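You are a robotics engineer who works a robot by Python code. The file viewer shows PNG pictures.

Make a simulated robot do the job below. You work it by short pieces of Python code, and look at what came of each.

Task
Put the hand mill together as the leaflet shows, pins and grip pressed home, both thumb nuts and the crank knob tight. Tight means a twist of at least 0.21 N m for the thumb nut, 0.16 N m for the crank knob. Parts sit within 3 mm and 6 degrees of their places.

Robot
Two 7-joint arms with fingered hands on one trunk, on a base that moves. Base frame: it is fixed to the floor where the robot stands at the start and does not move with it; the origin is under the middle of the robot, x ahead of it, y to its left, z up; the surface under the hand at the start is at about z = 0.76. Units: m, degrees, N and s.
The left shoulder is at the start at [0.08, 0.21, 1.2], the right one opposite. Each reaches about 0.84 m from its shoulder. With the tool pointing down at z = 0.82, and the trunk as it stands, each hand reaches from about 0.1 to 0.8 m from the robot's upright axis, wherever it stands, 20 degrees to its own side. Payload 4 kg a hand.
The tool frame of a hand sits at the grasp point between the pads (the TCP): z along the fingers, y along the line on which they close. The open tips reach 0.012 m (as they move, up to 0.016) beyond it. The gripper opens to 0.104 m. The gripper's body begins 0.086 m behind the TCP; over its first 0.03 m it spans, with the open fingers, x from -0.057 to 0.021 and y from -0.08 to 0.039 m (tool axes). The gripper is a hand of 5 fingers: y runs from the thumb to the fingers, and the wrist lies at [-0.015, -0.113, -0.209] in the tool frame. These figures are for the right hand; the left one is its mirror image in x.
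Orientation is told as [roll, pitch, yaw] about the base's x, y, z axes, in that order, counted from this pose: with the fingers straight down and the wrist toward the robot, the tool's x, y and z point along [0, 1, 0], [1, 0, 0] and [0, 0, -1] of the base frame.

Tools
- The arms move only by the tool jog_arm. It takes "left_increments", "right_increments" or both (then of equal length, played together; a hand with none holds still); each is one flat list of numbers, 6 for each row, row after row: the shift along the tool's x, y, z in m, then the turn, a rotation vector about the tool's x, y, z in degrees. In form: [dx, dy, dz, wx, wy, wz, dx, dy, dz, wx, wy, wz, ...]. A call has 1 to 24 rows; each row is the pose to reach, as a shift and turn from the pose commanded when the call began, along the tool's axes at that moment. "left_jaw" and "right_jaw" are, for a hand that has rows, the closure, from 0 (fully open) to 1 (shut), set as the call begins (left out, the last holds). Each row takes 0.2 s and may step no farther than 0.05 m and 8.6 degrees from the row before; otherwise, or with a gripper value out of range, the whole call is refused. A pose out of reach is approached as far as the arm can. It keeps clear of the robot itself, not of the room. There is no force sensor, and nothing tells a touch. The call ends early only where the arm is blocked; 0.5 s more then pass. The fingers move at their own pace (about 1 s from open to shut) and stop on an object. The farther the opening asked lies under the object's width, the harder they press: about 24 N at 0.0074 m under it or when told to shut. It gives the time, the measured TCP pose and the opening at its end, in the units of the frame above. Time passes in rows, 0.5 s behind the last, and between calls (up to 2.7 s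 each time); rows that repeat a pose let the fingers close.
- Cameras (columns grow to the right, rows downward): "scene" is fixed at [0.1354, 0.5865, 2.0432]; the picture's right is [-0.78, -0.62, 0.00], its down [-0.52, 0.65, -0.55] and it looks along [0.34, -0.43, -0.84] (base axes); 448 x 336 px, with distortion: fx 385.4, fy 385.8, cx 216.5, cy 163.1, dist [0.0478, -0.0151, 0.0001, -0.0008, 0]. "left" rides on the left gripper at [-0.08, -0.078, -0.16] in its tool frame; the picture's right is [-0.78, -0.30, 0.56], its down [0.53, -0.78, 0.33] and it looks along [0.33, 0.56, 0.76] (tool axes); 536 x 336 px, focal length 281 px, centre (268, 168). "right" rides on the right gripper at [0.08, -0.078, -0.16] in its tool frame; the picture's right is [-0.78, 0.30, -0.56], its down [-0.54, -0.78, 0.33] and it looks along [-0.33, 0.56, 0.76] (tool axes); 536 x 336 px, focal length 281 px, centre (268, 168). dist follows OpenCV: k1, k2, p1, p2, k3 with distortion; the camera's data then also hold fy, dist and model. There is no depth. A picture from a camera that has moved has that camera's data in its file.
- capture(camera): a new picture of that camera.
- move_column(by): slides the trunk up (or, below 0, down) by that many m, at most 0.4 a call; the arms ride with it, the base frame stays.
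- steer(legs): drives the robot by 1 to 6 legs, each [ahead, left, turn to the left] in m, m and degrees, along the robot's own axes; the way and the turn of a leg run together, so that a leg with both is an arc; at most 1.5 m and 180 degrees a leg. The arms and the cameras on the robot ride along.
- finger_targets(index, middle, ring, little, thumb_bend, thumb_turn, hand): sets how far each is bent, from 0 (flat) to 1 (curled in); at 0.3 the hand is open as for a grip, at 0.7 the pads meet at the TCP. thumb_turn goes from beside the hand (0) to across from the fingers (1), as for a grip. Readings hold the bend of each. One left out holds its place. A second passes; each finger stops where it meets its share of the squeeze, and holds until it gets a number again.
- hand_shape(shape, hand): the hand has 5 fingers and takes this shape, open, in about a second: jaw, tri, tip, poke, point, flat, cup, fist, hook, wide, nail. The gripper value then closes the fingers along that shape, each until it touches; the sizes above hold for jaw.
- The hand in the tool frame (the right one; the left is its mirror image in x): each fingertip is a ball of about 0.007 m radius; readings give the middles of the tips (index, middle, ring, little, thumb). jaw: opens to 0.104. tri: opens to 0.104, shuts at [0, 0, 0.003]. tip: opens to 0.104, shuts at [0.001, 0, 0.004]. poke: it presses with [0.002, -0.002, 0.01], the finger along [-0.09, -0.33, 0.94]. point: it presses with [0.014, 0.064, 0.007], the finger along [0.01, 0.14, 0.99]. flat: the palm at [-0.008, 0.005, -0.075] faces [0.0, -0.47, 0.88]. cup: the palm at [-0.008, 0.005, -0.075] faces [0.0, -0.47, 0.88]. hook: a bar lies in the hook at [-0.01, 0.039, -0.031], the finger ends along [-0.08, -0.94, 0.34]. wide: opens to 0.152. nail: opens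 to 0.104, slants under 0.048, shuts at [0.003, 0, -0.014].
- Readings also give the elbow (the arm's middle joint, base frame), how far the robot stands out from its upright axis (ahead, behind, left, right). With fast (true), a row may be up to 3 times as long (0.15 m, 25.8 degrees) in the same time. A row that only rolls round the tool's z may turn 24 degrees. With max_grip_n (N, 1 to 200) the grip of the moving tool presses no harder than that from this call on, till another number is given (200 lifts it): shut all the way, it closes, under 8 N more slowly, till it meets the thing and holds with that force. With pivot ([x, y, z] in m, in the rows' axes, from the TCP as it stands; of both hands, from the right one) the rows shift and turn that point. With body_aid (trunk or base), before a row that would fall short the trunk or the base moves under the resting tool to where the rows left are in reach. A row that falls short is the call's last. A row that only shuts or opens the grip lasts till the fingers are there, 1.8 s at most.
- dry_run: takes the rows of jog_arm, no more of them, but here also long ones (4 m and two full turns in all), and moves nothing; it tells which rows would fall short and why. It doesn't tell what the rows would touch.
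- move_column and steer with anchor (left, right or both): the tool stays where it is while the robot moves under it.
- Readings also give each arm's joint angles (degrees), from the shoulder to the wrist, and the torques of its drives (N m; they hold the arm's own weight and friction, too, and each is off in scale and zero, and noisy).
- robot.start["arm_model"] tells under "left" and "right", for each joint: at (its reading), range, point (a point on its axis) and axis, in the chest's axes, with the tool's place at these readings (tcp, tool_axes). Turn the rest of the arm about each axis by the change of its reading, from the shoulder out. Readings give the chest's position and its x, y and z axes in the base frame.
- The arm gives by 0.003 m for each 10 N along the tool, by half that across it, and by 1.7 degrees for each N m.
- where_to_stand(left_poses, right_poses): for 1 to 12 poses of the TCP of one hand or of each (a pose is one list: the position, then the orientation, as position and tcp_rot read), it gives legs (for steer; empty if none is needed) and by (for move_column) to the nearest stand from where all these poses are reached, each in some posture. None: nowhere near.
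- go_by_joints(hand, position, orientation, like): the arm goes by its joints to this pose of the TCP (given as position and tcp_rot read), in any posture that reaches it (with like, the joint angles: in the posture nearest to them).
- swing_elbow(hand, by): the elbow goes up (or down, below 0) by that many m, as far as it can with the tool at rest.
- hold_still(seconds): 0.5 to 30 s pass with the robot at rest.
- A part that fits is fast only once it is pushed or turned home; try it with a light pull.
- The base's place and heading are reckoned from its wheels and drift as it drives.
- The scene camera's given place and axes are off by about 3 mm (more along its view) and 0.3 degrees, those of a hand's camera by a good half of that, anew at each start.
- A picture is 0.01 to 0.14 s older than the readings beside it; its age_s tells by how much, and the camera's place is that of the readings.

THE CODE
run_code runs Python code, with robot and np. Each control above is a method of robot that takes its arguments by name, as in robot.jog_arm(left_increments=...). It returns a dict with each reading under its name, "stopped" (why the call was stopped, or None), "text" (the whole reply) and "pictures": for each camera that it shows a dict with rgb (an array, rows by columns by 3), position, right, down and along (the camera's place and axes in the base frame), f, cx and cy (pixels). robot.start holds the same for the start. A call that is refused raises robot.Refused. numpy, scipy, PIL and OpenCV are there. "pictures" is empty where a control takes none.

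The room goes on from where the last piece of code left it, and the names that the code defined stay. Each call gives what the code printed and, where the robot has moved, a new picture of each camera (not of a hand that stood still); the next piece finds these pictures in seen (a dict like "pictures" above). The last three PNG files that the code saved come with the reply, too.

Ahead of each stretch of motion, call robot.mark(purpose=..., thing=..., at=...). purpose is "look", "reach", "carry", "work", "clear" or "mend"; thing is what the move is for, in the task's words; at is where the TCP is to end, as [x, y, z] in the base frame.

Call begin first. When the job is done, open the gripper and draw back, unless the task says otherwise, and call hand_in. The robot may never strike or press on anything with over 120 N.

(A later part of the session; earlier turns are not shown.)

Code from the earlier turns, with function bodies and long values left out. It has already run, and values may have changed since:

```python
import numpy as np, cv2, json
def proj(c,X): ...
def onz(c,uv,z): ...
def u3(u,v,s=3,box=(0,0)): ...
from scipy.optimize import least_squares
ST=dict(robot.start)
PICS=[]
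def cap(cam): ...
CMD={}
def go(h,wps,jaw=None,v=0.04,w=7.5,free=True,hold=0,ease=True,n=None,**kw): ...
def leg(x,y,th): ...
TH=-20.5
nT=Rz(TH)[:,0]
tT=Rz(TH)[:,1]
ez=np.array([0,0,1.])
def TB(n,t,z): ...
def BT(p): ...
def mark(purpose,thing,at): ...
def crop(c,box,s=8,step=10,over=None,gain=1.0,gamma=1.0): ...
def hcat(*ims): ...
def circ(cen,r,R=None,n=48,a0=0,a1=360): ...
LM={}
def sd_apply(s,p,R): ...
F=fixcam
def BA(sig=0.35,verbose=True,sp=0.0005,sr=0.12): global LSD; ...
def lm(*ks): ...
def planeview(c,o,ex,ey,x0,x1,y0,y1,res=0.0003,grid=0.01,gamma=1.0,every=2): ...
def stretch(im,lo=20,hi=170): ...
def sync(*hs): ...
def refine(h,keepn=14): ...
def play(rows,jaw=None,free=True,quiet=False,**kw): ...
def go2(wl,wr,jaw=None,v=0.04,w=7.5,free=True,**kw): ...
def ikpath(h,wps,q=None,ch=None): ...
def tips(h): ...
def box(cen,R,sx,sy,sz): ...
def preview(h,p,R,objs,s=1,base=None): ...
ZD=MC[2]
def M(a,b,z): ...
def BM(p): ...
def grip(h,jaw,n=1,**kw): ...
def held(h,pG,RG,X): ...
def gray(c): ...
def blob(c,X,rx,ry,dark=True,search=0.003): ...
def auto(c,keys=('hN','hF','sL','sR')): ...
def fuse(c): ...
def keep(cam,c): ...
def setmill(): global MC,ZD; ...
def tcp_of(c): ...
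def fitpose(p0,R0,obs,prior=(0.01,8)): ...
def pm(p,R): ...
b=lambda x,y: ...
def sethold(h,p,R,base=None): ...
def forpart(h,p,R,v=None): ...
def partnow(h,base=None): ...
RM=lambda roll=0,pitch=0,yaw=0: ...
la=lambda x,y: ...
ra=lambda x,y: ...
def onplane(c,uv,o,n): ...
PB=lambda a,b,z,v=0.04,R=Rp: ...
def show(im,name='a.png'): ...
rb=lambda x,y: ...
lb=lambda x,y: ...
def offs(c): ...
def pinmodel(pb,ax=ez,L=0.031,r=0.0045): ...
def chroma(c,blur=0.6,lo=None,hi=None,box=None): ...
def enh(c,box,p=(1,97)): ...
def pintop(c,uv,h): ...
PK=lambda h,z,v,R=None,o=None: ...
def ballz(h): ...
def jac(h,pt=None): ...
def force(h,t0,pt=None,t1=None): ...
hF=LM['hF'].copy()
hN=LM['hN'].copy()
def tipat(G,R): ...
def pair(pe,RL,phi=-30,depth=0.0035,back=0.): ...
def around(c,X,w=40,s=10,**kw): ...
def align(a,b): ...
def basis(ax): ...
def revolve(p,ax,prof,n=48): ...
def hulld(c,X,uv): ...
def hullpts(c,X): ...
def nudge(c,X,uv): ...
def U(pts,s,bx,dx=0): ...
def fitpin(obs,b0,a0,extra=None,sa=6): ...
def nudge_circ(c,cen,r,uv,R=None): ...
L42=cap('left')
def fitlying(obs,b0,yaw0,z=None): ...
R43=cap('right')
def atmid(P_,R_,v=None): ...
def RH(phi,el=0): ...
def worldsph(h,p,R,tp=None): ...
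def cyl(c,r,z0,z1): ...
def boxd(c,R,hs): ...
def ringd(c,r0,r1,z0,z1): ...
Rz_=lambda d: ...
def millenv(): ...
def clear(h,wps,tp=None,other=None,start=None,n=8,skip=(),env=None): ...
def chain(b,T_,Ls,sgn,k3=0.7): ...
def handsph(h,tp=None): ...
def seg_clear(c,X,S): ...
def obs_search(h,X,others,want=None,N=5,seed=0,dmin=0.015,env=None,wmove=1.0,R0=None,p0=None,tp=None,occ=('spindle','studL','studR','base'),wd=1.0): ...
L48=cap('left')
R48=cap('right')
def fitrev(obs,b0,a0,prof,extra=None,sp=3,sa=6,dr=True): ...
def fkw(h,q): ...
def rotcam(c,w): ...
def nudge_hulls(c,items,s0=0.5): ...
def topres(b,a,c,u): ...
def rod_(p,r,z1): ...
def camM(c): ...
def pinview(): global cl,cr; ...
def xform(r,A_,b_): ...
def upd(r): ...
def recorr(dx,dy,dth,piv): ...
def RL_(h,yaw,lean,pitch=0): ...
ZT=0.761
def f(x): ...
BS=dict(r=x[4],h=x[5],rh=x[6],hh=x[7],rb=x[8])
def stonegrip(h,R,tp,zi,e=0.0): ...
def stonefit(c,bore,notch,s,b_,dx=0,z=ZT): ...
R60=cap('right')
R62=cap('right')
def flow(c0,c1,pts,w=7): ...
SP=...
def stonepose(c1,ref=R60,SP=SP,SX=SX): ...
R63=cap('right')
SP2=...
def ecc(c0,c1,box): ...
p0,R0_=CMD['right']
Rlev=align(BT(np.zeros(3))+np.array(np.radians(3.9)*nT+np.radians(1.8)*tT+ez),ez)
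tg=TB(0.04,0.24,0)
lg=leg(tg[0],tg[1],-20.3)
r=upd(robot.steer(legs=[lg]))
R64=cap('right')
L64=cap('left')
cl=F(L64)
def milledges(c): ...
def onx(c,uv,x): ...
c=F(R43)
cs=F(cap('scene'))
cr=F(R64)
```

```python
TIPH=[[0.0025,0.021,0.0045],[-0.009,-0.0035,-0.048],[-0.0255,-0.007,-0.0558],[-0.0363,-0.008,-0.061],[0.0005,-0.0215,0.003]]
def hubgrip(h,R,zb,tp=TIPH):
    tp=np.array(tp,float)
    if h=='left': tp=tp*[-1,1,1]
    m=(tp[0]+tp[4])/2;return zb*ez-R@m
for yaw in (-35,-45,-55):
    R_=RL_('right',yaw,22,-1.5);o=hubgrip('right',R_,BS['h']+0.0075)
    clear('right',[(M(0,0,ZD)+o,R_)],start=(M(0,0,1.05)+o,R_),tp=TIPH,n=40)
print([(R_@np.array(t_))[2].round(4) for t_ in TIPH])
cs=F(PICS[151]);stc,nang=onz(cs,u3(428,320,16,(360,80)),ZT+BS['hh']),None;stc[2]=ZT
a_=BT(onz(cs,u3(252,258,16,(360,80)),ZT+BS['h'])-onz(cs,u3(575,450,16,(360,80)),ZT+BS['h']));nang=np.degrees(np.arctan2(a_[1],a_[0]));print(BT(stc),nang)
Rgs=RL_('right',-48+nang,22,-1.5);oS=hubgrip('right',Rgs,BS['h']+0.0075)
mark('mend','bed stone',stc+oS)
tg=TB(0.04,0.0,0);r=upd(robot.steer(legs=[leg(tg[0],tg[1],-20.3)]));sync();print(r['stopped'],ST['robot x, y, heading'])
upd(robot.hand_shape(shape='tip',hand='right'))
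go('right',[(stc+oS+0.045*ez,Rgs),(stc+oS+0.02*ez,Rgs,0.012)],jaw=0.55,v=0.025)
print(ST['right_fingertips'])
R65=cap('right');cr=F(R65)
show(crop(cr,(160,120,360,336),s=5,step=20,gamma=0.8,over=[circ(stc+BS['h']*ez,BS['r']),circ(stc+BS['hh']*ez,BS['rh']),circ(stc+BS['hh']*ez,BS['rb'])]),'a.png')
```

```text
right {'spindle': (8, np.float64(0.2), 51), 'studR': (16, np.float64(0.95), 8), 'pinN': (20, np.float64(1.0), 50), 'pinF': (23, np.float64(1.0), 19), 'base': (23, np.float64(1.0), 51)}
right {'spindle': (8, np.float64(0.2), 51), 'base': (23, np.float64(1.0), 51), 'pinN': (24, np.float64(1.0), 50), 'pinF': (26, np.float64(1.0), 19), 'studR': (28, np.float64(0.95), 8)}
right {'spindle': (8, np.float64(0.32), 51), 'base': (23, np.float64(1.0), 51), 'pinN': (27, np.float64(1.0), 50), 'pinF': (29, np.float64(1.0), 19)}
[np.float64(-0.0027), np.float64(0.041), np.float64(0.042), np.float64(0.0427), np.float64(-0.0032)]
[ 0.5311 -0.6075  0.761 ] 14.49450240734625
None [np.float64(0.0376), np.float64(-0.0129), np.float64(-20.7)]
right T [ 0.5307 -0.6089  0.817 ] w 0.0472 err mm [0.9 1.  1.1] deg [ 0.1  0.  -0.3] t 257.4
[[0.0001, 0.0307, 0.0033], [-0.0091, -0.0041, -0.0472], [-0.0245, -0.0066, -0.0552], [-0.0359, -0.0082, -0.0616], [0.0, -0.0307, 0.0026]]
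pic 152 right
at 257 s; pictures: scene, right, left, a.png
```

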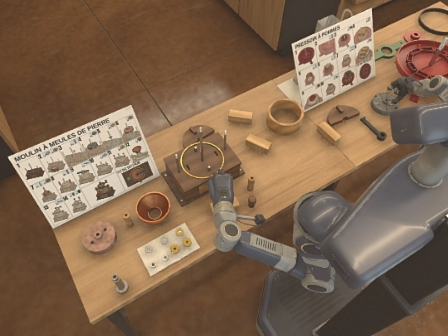

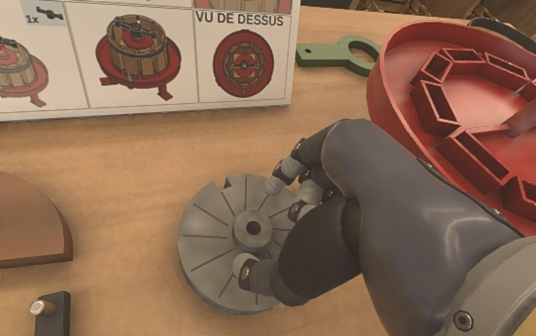

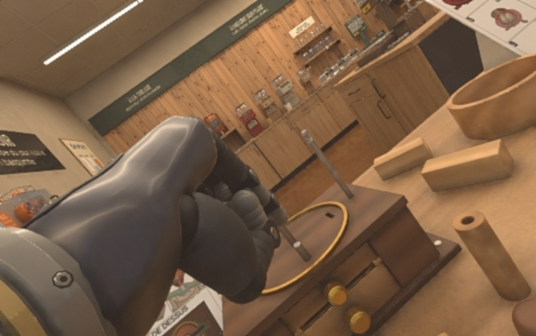

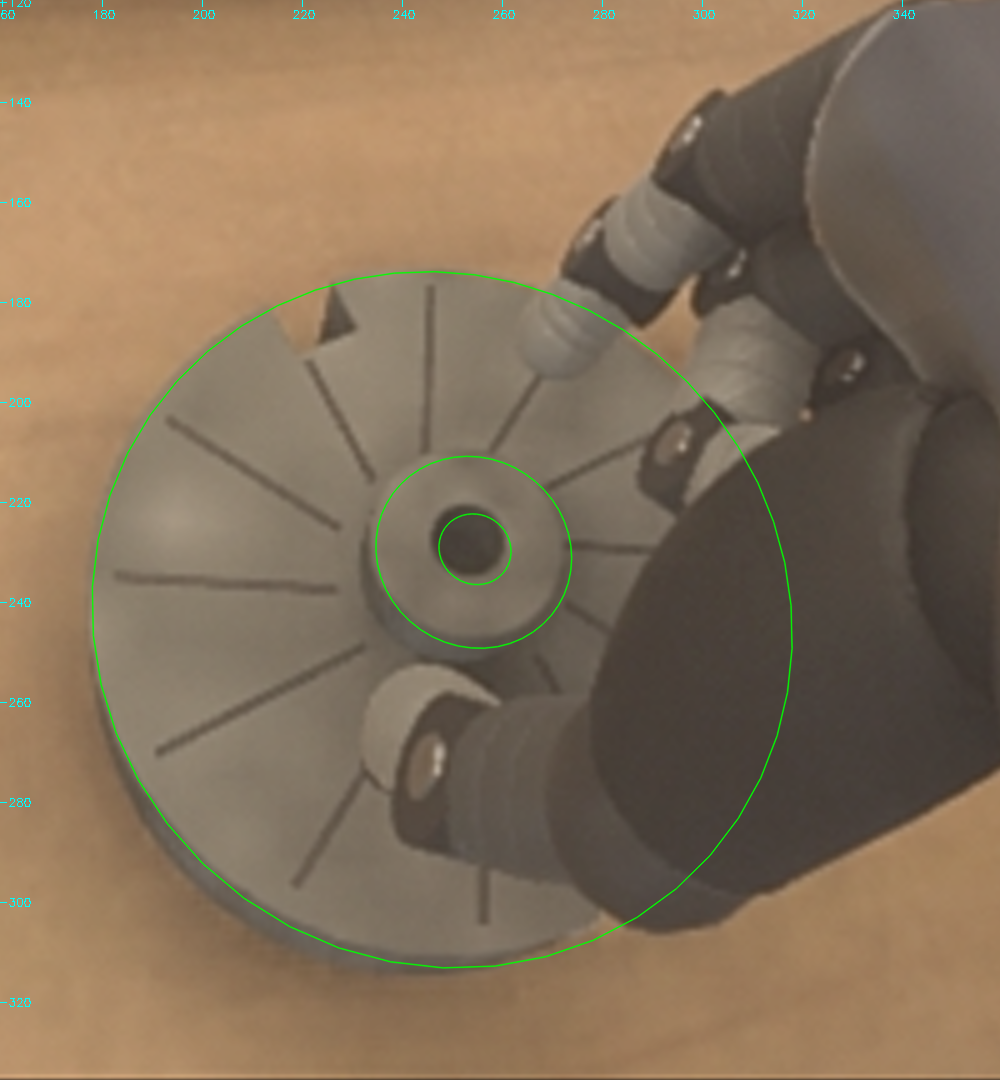

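```python
stc,nang=stonefit(cr,(467,540),[(273,315),(297,360),(357,330),(334,286)],5,(160,120));print(BT(stc),nang)
TIPH=[[0.0005,0.0215,0.004],[-0.009,-0.0035,-0.048],[-0.0255,-0.007,-0.0558],[-0.0363,-0.008,-0.061],[0.0,-0.0215,0.003]]
pR,RR=tcp_of(cr);p0,R0_=CMD['right'];dC=p0-pR;print('cmd-true',(BT(dC)*1000).round(1))
oS=hubgrip('right',Rgs,BS['h']+0.0073,TIPH);pG=stc+oS+dC
T0=np.array(ST['right_joint torques'])
go('right',[(pG+0.003*ez,Rgs,0.006),(pG-0.001*ez,Rgs,0.002)],jaw=0.62,v=0.006,free=False)
print(ST['right_fingertips'],force('right',T0))
R66=cap('right');cr=F(R66);pR,RR=tcp_of(cr)
tp=np.array(ST['right_fingertips']);balls=[pR+RR@tp[i] for i in (0,4)];print([(BT(b-stc)*1000).round(1) for b in balls])
show(crop(cr,(215,160,315,270),s=9,step=10,gamma=0.8,over=[circ(stc+BS['hh']*ez,BS['rh']),circ(stc+BS['h']*ez,BS['rh']),circ(stc+BS['hh']*ez,BS['rb'])]+[circ(b,0.007,basis(b-cr['position'])) for b in balls]),'a.png')
```

```text
[ 0.5326 -0.6067  0.761 ] 15.481563721811673
cmd-true [ 0.  -0.  -0.8]
right T [ 0.5318 -0.6078  0.7987] w 0.0402 err mm [0.1 0.1 4.6] deg [0.1 0.1 0. ] t 259.2
[[-0.0007, 0.0269, 0.004], [-0.0091, -0.0041, -0.0472], [-0.0245, -0.0066, -0.0552], [-0.0359, -0.0082, -0.0616], [0.0008, -0.0278, 0.0031]] (array([ 1.4,  1.2, -6.5]), array([-0.2,  0.3, -0.2, -0. , -0.1, -0. ,  0.1]))
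pic 153 right
[array([ 22.5, -16.5,  34. ]), array([-22.5,  14.6,  34.1])]
at 259 s; pictures: scene, right, a.png
```

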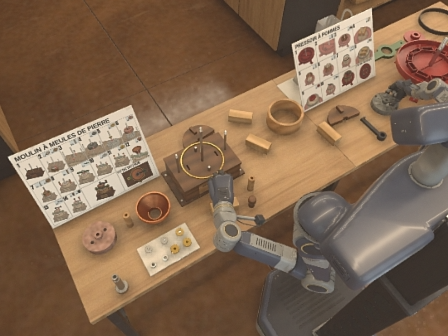

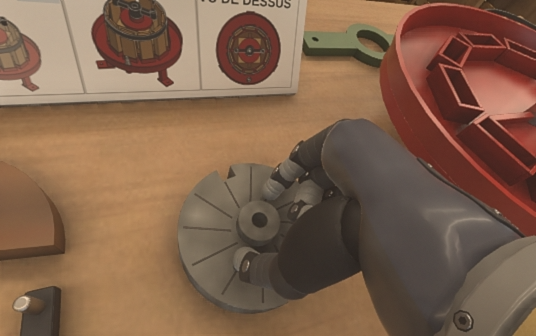

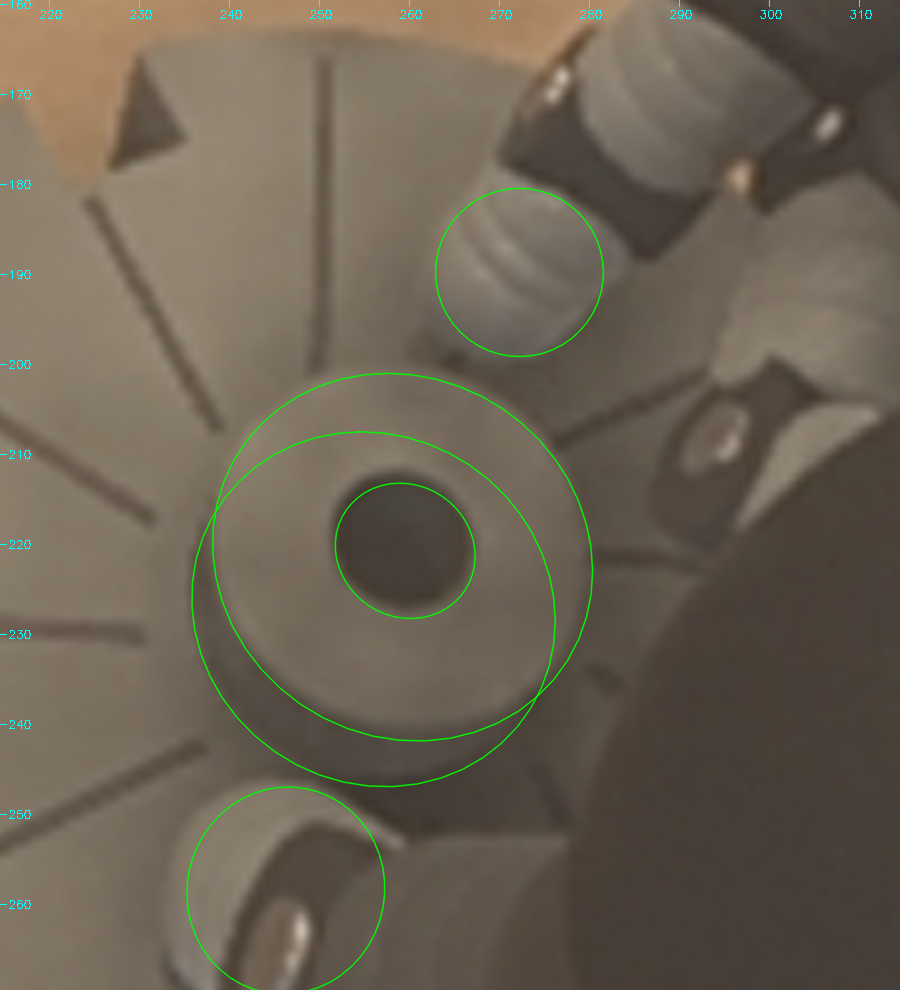

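```python
c64=F(R64);b_=(390,120);s_=8.7
hub64=U([(1365,322),(1385,305),(1440,315),(1510,370),(1533,420),(1505,445),(1440,430),(1385,380)],s_,b_,964)
base64=U([(1312,365),(1325,400),(1380,460),(1440,490),(1470,488)],s_,b_,964)
rim64=U([(1090,225),(1200,165),(1300,170),(1420,225),(1550,320),(1650,430),(1715,560),(1715,620)],s_,b_,964)
def f(x):
    c0=TB(x[0],x[1],ZT);h,hh=BS['h'],x[2];cc=lambda z,r:circ(c0+z*ez,r)[:-1]
    return np.concatenate([hulld(c64,cc(hh,x[3]),hub64),hulld(c64,revolve(c0,ez,[(x[3],h),(x[3],hh)]),base64),hulld(c64,cc(h,BS['r']),rim64),(proj(c64,c0+hh*ez).ravel()-u3(1452-964,370,s_,b_))*2])
s=least_squares(f,[0.531,-0.607,0.036,0.015],x_scale=1e-3);print(s.x.round(4),s.fun.round(1))
c0=TB(s.x[0],s.x[1],ZT)
show(crop(c64,(390,120,500,212),s=12,over=[circ(c0+s.x[2]*ez,s.x[3]),circ(c0+BS['h']*ez,s.x[3]),circ(c0+BS['h']*ez,BS['r'])]),'a.png')
# nail outline from a side view of the right hand
c=F(PICS[129]);show(hcat(crop(F(L48),(370,0,435,50),s=14,gamma=0.7),crop(F(L42),(300,70,350,112),s=16,gamma=0.7)),'b.png')
```

```text
[ 0.5316 -0.6017  0.0369  0.0138] [ 0.3  0.1 -0.4 -0.6 -0.   0.1  0.3  0.   0.5 -1.  -1.2 -0.1  0.8 -0.1
 -0.1  0.4 -0.5 -1.  -0.9 -0.2 -0.3 -0.6  0.5]
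at 259 s; pictures: a.png, b.png
```

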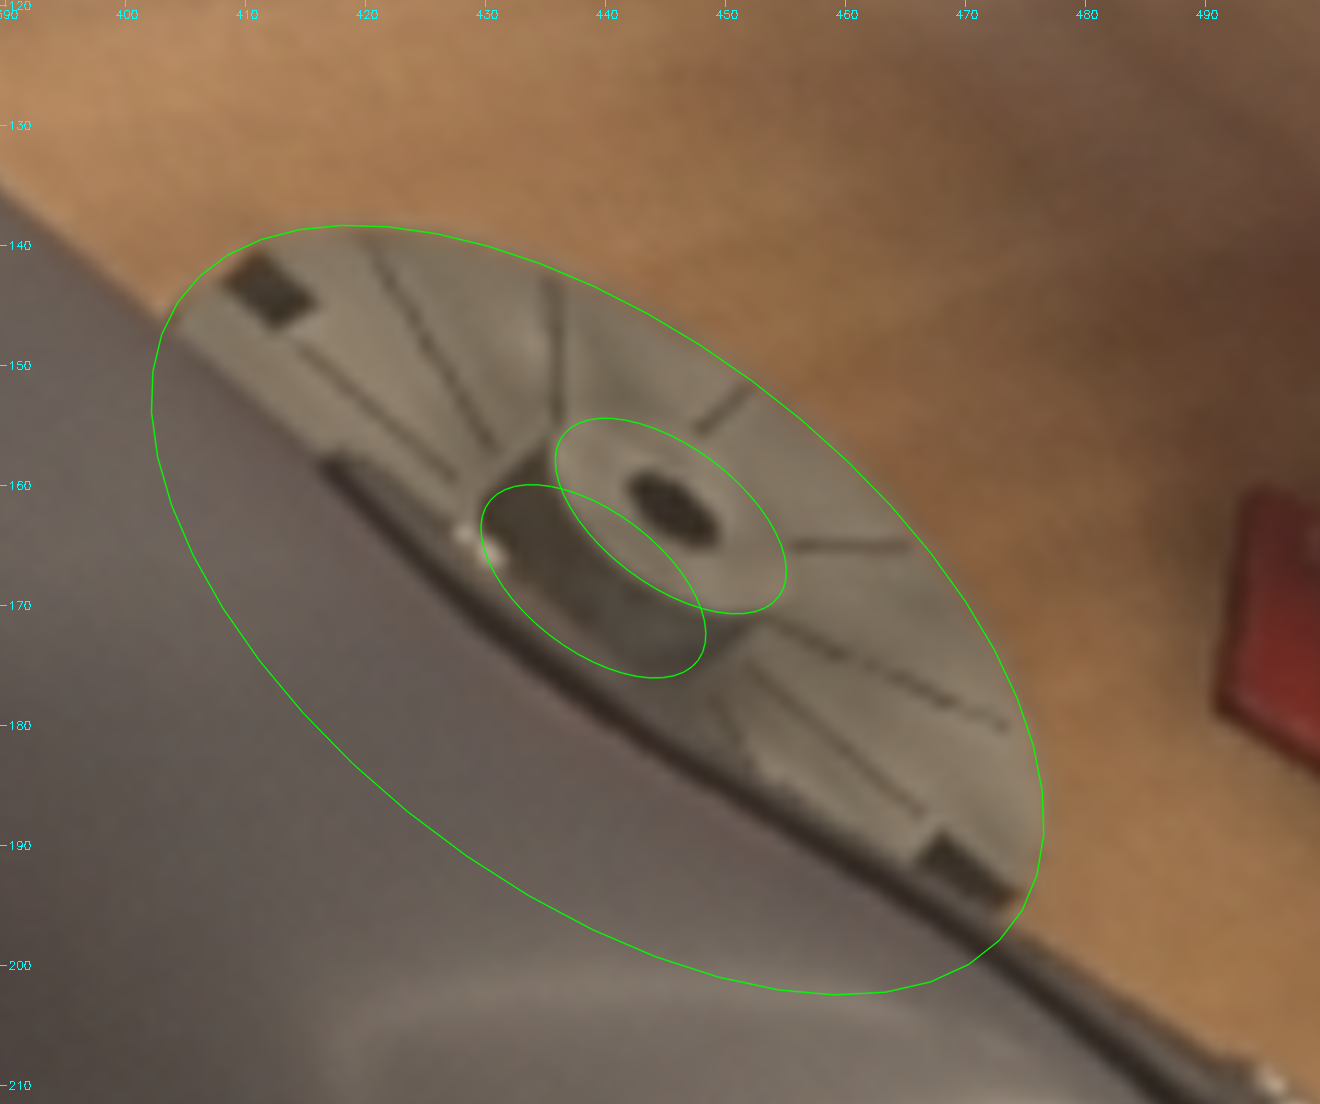

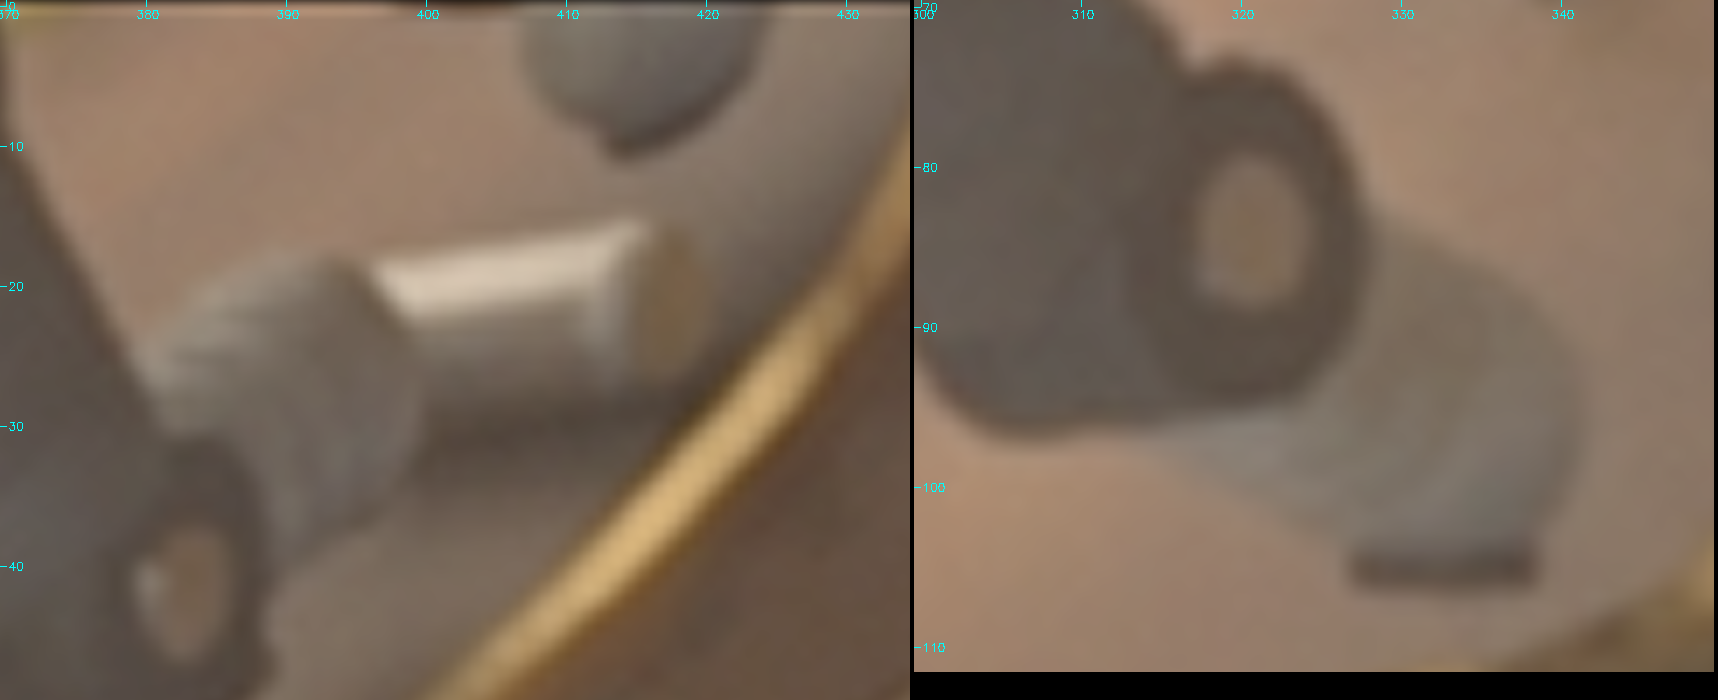

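```python
BS['hh']=0.0365;BS['rh']=0.0145
p0,R0_=CMD['right']
go('right',[(p0+0.0025*ez+TB(0.0003,0.0008,0),R0_)],v=0.003,free=False)
grip('right',1.0,n=5,max_grip_n=20);print(force('right',T0))
R67=cap('right')
p0,R0_=CMD['right'];mark('carry','bed stone',M(0,0,1.09))
go('right',[(p0+0.016*ez,R0_,0.004)],v=0.004,free=False)
print(ST['right_fingertips'],force('right',T0))
R68=cap('right')
show(hcat(*[crop(F(c_),(165,140,335,325),s=5.5,step=20,gamma=0.8) for c_ in (R67,R68)]),'a.png')
```

```text
right T [ 0.5329 -0.607   0.799 ] w 0.0403 err mm [0.9 0.2 2.4] deg [0.2 0.3 0.2] t 259.7
right grip w 0.0239 bend [0.6, 0.97, 0.99, 1.0, 0.63, 1.0] err [1.4 2.3 0.7] t 261.6
[[ 0.0003  0.0209  0.0027]
 [-0.0094 -0.0039 -0.0545]
 [-0.0254 -0.0068 -0.0614]
 [-0.0364 -0.0068 -0.0671]
 [ 0.0006 -0.0168  0.0025]]
(array([-2.1, -2.1, -1.3]), array([-1. ,  0.9, -0.3, -0.3, -0.2, -0.1,  0.2]))
pic 154 right
right T [ 0.5324 -0.6068  0.8125] w 0.0231 err mm [ 0.4  0.4 -0.1] deg [0.1 0.2 0.2] t 263.3
[[0.0003, 0.0209, 0.0027], [-0.0094, -0.0023, -0.0581], [-0.025, -0.0045, -0.0663], [-0.037, -0.0065, -0.0702], [-0.0017, -0.0168, 0.0031]] (array([-1.3, -0.3,  6.6]), array([ 0.1,  0.6, -0.7,  0.3, -0.1,  0. ,  0.1]))
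pic 155 right
at 263 s; pictures: scene, right, a.png
```

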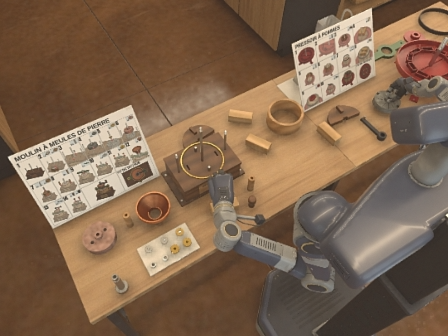

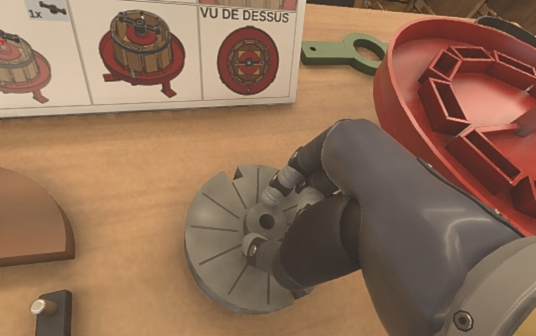

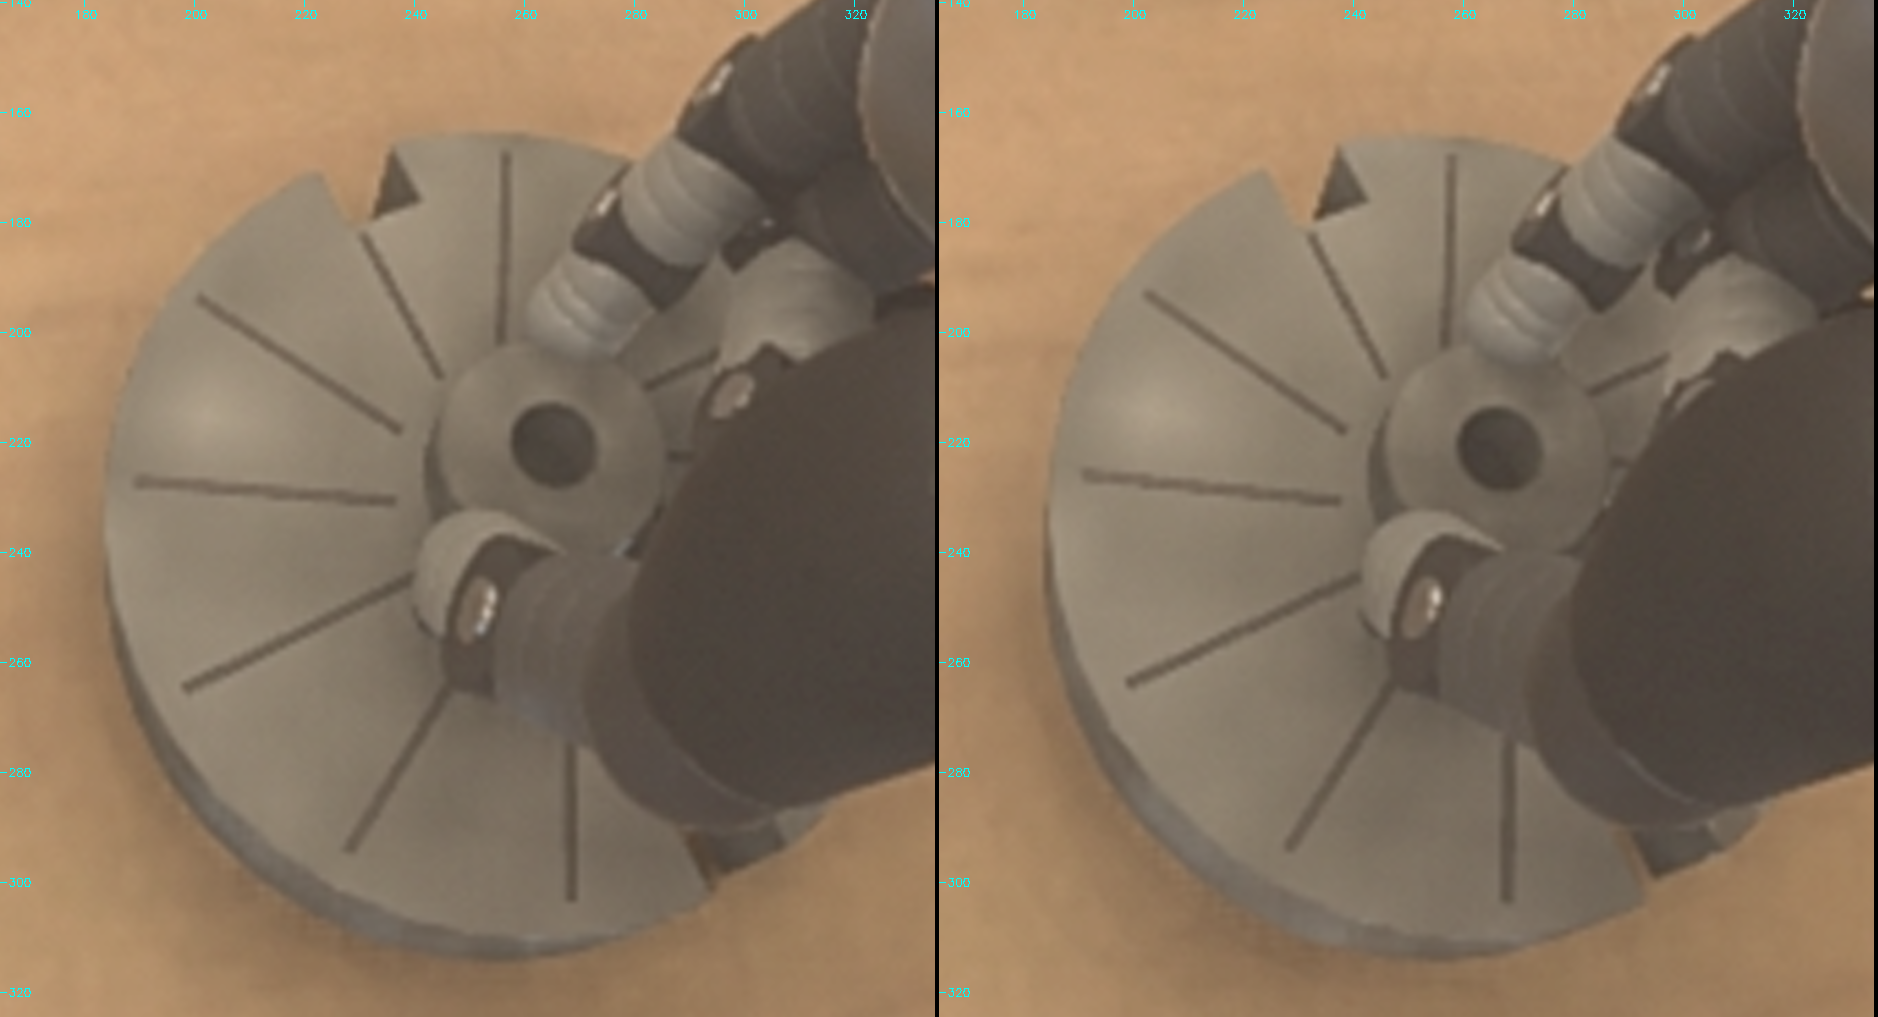

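```python
b_=(165,140);c67=F(R67)
stc0,nang0=stonefit(c67,(553,445),[(322,172),(355,228),(420,201),(392,147)],5.5,b_);print(BT(stc0),nang0)
pR,RR=tcp_of(c67);print('hub top in tool',(RR.T@(stc0+BS['hh']*ez-pR)*1000).round(1))
tp=R67['right_tips'];xh=RR[:,0]*[1,1,0];xh/=np.linalg.norm(xh);yh=np.cross(xh,ez)
print([[round((pR+RR@tp[i]-stc0)@e*1000,1) for e in (xh,yh,ez)] for i in (0,4)])
Rst0=Rz_(TH+nang0)
SP=[(265,220),(233,174),(201,194),(190,227),(199,264),(228,294),(268,303),(256,168),(237,218),(236,230),(244,208)]
SX=np.array([Rst0.T@(onz(c67,u,ZT+(BS['hh'] if i==0 else BS['h']))-stc0) for i,u in enumerate(SP)])
print(np.array(flow(R67,R68,SP,w=5)).tolist())
stonepose(R68,R67,SP,SX)
upd(robot.hold_still(seconds=1.0));R69=cap('right');stonepose(R69,R67,SP,SX);print(np.array(flow(R68,R69,SP,w=5)).tolist(),ST['right_fingertips'],ST['right_width'])
```

```text
[ 0.5321 -0.6067  0.761 ] 14.240588122123699
hub top in tool [-1.4  0.1 -0.2]
[[np.float64(2.5), np.float64(20.9), np.float64(34.9)], [np.float64(3.0), np.float64(-16.8), np.float64(34.3)]]
[[1.4, 0.8], [0.8, 0.2], [1.6, -0.8], [1.6, -1.0], [0.8, -0.8], [0.2, -0.4], [-0.6, 0.2], [1.2, 0.6], [1.0, 0.0], [0.8, 0.0], [1.2, 0.2]]
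rms 0.19 shift(tool) [-0.4  0.3  1.7] rot(tool) [0.  2.2 0.7] lean T [-0.9 -2. ] z 0.7739
pic 156 right
rms 0.17 shift(tool) [-0.2  0.   1.3] rot(tool) [0.2 2.2 0.8] lean T [-0.7 -2.1] z 0.7739
[[0.0, 0.0], [0.0, 0.0], [0.0, 0.0], [0.0, 0.0], [0.0, 0.0], [0.0, 0.0], [0.2, 0.0], [0.0, 0.0], [0.0, 0.0], [0.0, 0.0], [0.0, 0.0]] [[0.0003, 0.0209, 0.0027], [-0.0094, -0.0023, -0.0581], [-0.025, -0.0045, -0.0663], [-0.037, -0.0065, -0.0702], [-0.0017, -0.0168, 0.0031]] 0.0231
at 264 s; pictures: scene
```

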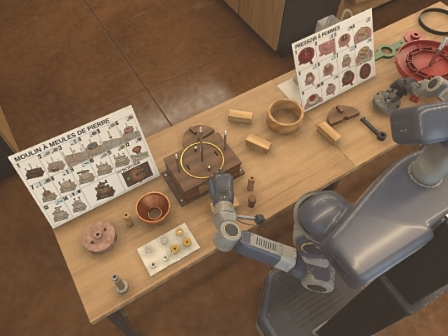

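```python
def holding(h,lo):
    w=ST[h+'_width'];print('width',w)
    assert w>lo,'grip lost'
sp_,sR_=stonepose(R69,R67,SP,SX)
sethold('right',sp_,sR_,base=tcp_of(F(R69)))
Rst=Rz_(TH+nang0)
go('right',[forpart('right',TB(0.522,-0.59,0.825),Rst)],v=0.012,w=2,free=False);holding('right',0.02)
R70=cap('right');stonepose(R70,R67,SP,SX)
tg=TB(0.04,0.24,0);r=upd(robot.steer(legs=[leg(tg[0],tg[1],-20.3)]));sync();print(r['stopped'],ST['robot x, y, heading'],ST['t']);holding('right',0.02)
R71=cap('right');stonepose(R71,R67,SP,SX)
L71=cap('left');cl=F(L71)
show(crop(cl,(310,0,536,270),s=6,step=20,gamma=0.8,over=milledges(cl)+[LM[k] for k in ('scLN','scRN','sL','sR','spT','stL','stR')]),'a.png')
```

```text
rms 0.17 shift(tool) [-0.2  0.   1.3] rot(tool) [0.2 2.2 0.8] lean T [-0.7 -2.1] z 0.7739
right T [ 0.5253 -0.5857  0.8635] w 0.0235 err mm [2.3 1.9 0.5] deg [-0.1  0.2  0. ] t 266.0
width 0.0235
pic 157 right
rms 3.29 shift(tool) [ 2.3 -0.5  1.9] rot(tool) [0.  4.  5.6] lean T [ 0.3 -2.5] z 0.8252
None [np.float64(0.12), np.float64(0.2009), np.float64(-20.7)] 268.3
width 0.004
Traceback (most recent call last):
  File "code147", line 9, in <module>
    tg=TB(0.04,0.24,0);r=upd(robot.steer(legs=[leg(tg[0],tg[1],-20.3)]));sync();print(r['stopped'],ST['robot x, y, heading'],ST['t']);holding('right',0.02)
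                                                                                                                                      ~~~~~~~^^^^^^^^^^^^^^
  File "code147", line 3, in holding
    assert w>lo,'grip lost'
           ^^^^
AssertionError: grip lost
at 268 s; pictures: scene, right, left
```

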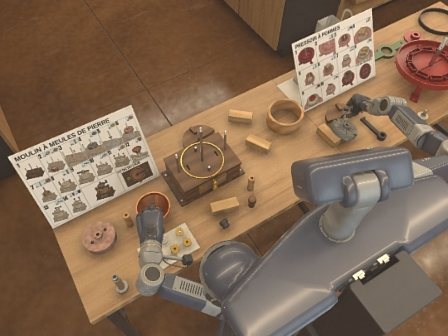

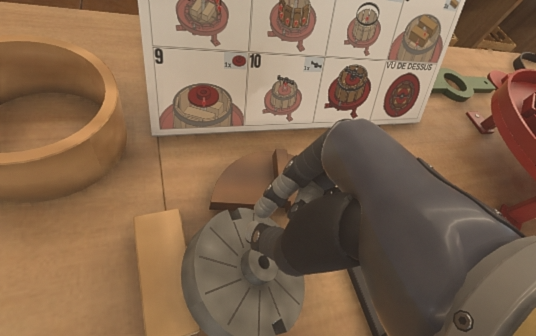

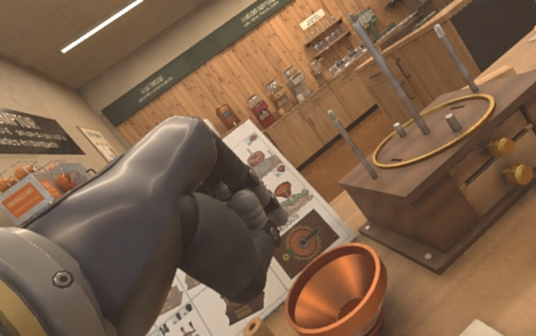

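```python
R71=cap('right');cr=F(R71);S5=cap('scene');cs=F(S5)
show(hcat(crop(F(PICS[137]),(305,90,400,160),s=10,step=10),crop(cs,(305,90,400,160),s=10,step=10)),'a.png')
show(crop(cr,(120,130,420,336),s=6,step=20,gamma=0.8),'b.png')
show(hcat(*[crop(F(c_),(165,140,335,325),s=5.5,step=20,gamma=0.8) for c_ in (R69,R70)]),'c.png')
print(R69['right_tips'][[0,4]],R70['right_tips'][[0,4]],ST['right_fingertips'])
```

```text
pic 158 right
pic 159 scene
[[ 0.0003  0.0209  0.0027]
 [-0.0017 -0.0168  0.0031]] [[ 0.0003  0.0209  0.0027]
 [ 0.0032 -0.0162  0.0028]] [[0.0015, 0.0112, 0.0035], [-0.0083, -0.0042, -0.0466], [-0.0252, -0.0064, -0.0556], [-0.0361, -0.0083, -0.0624], [-0.0001, -0.0073, 0.0026]]
at 268 s; pictures: a.png, b.png, c.png
```

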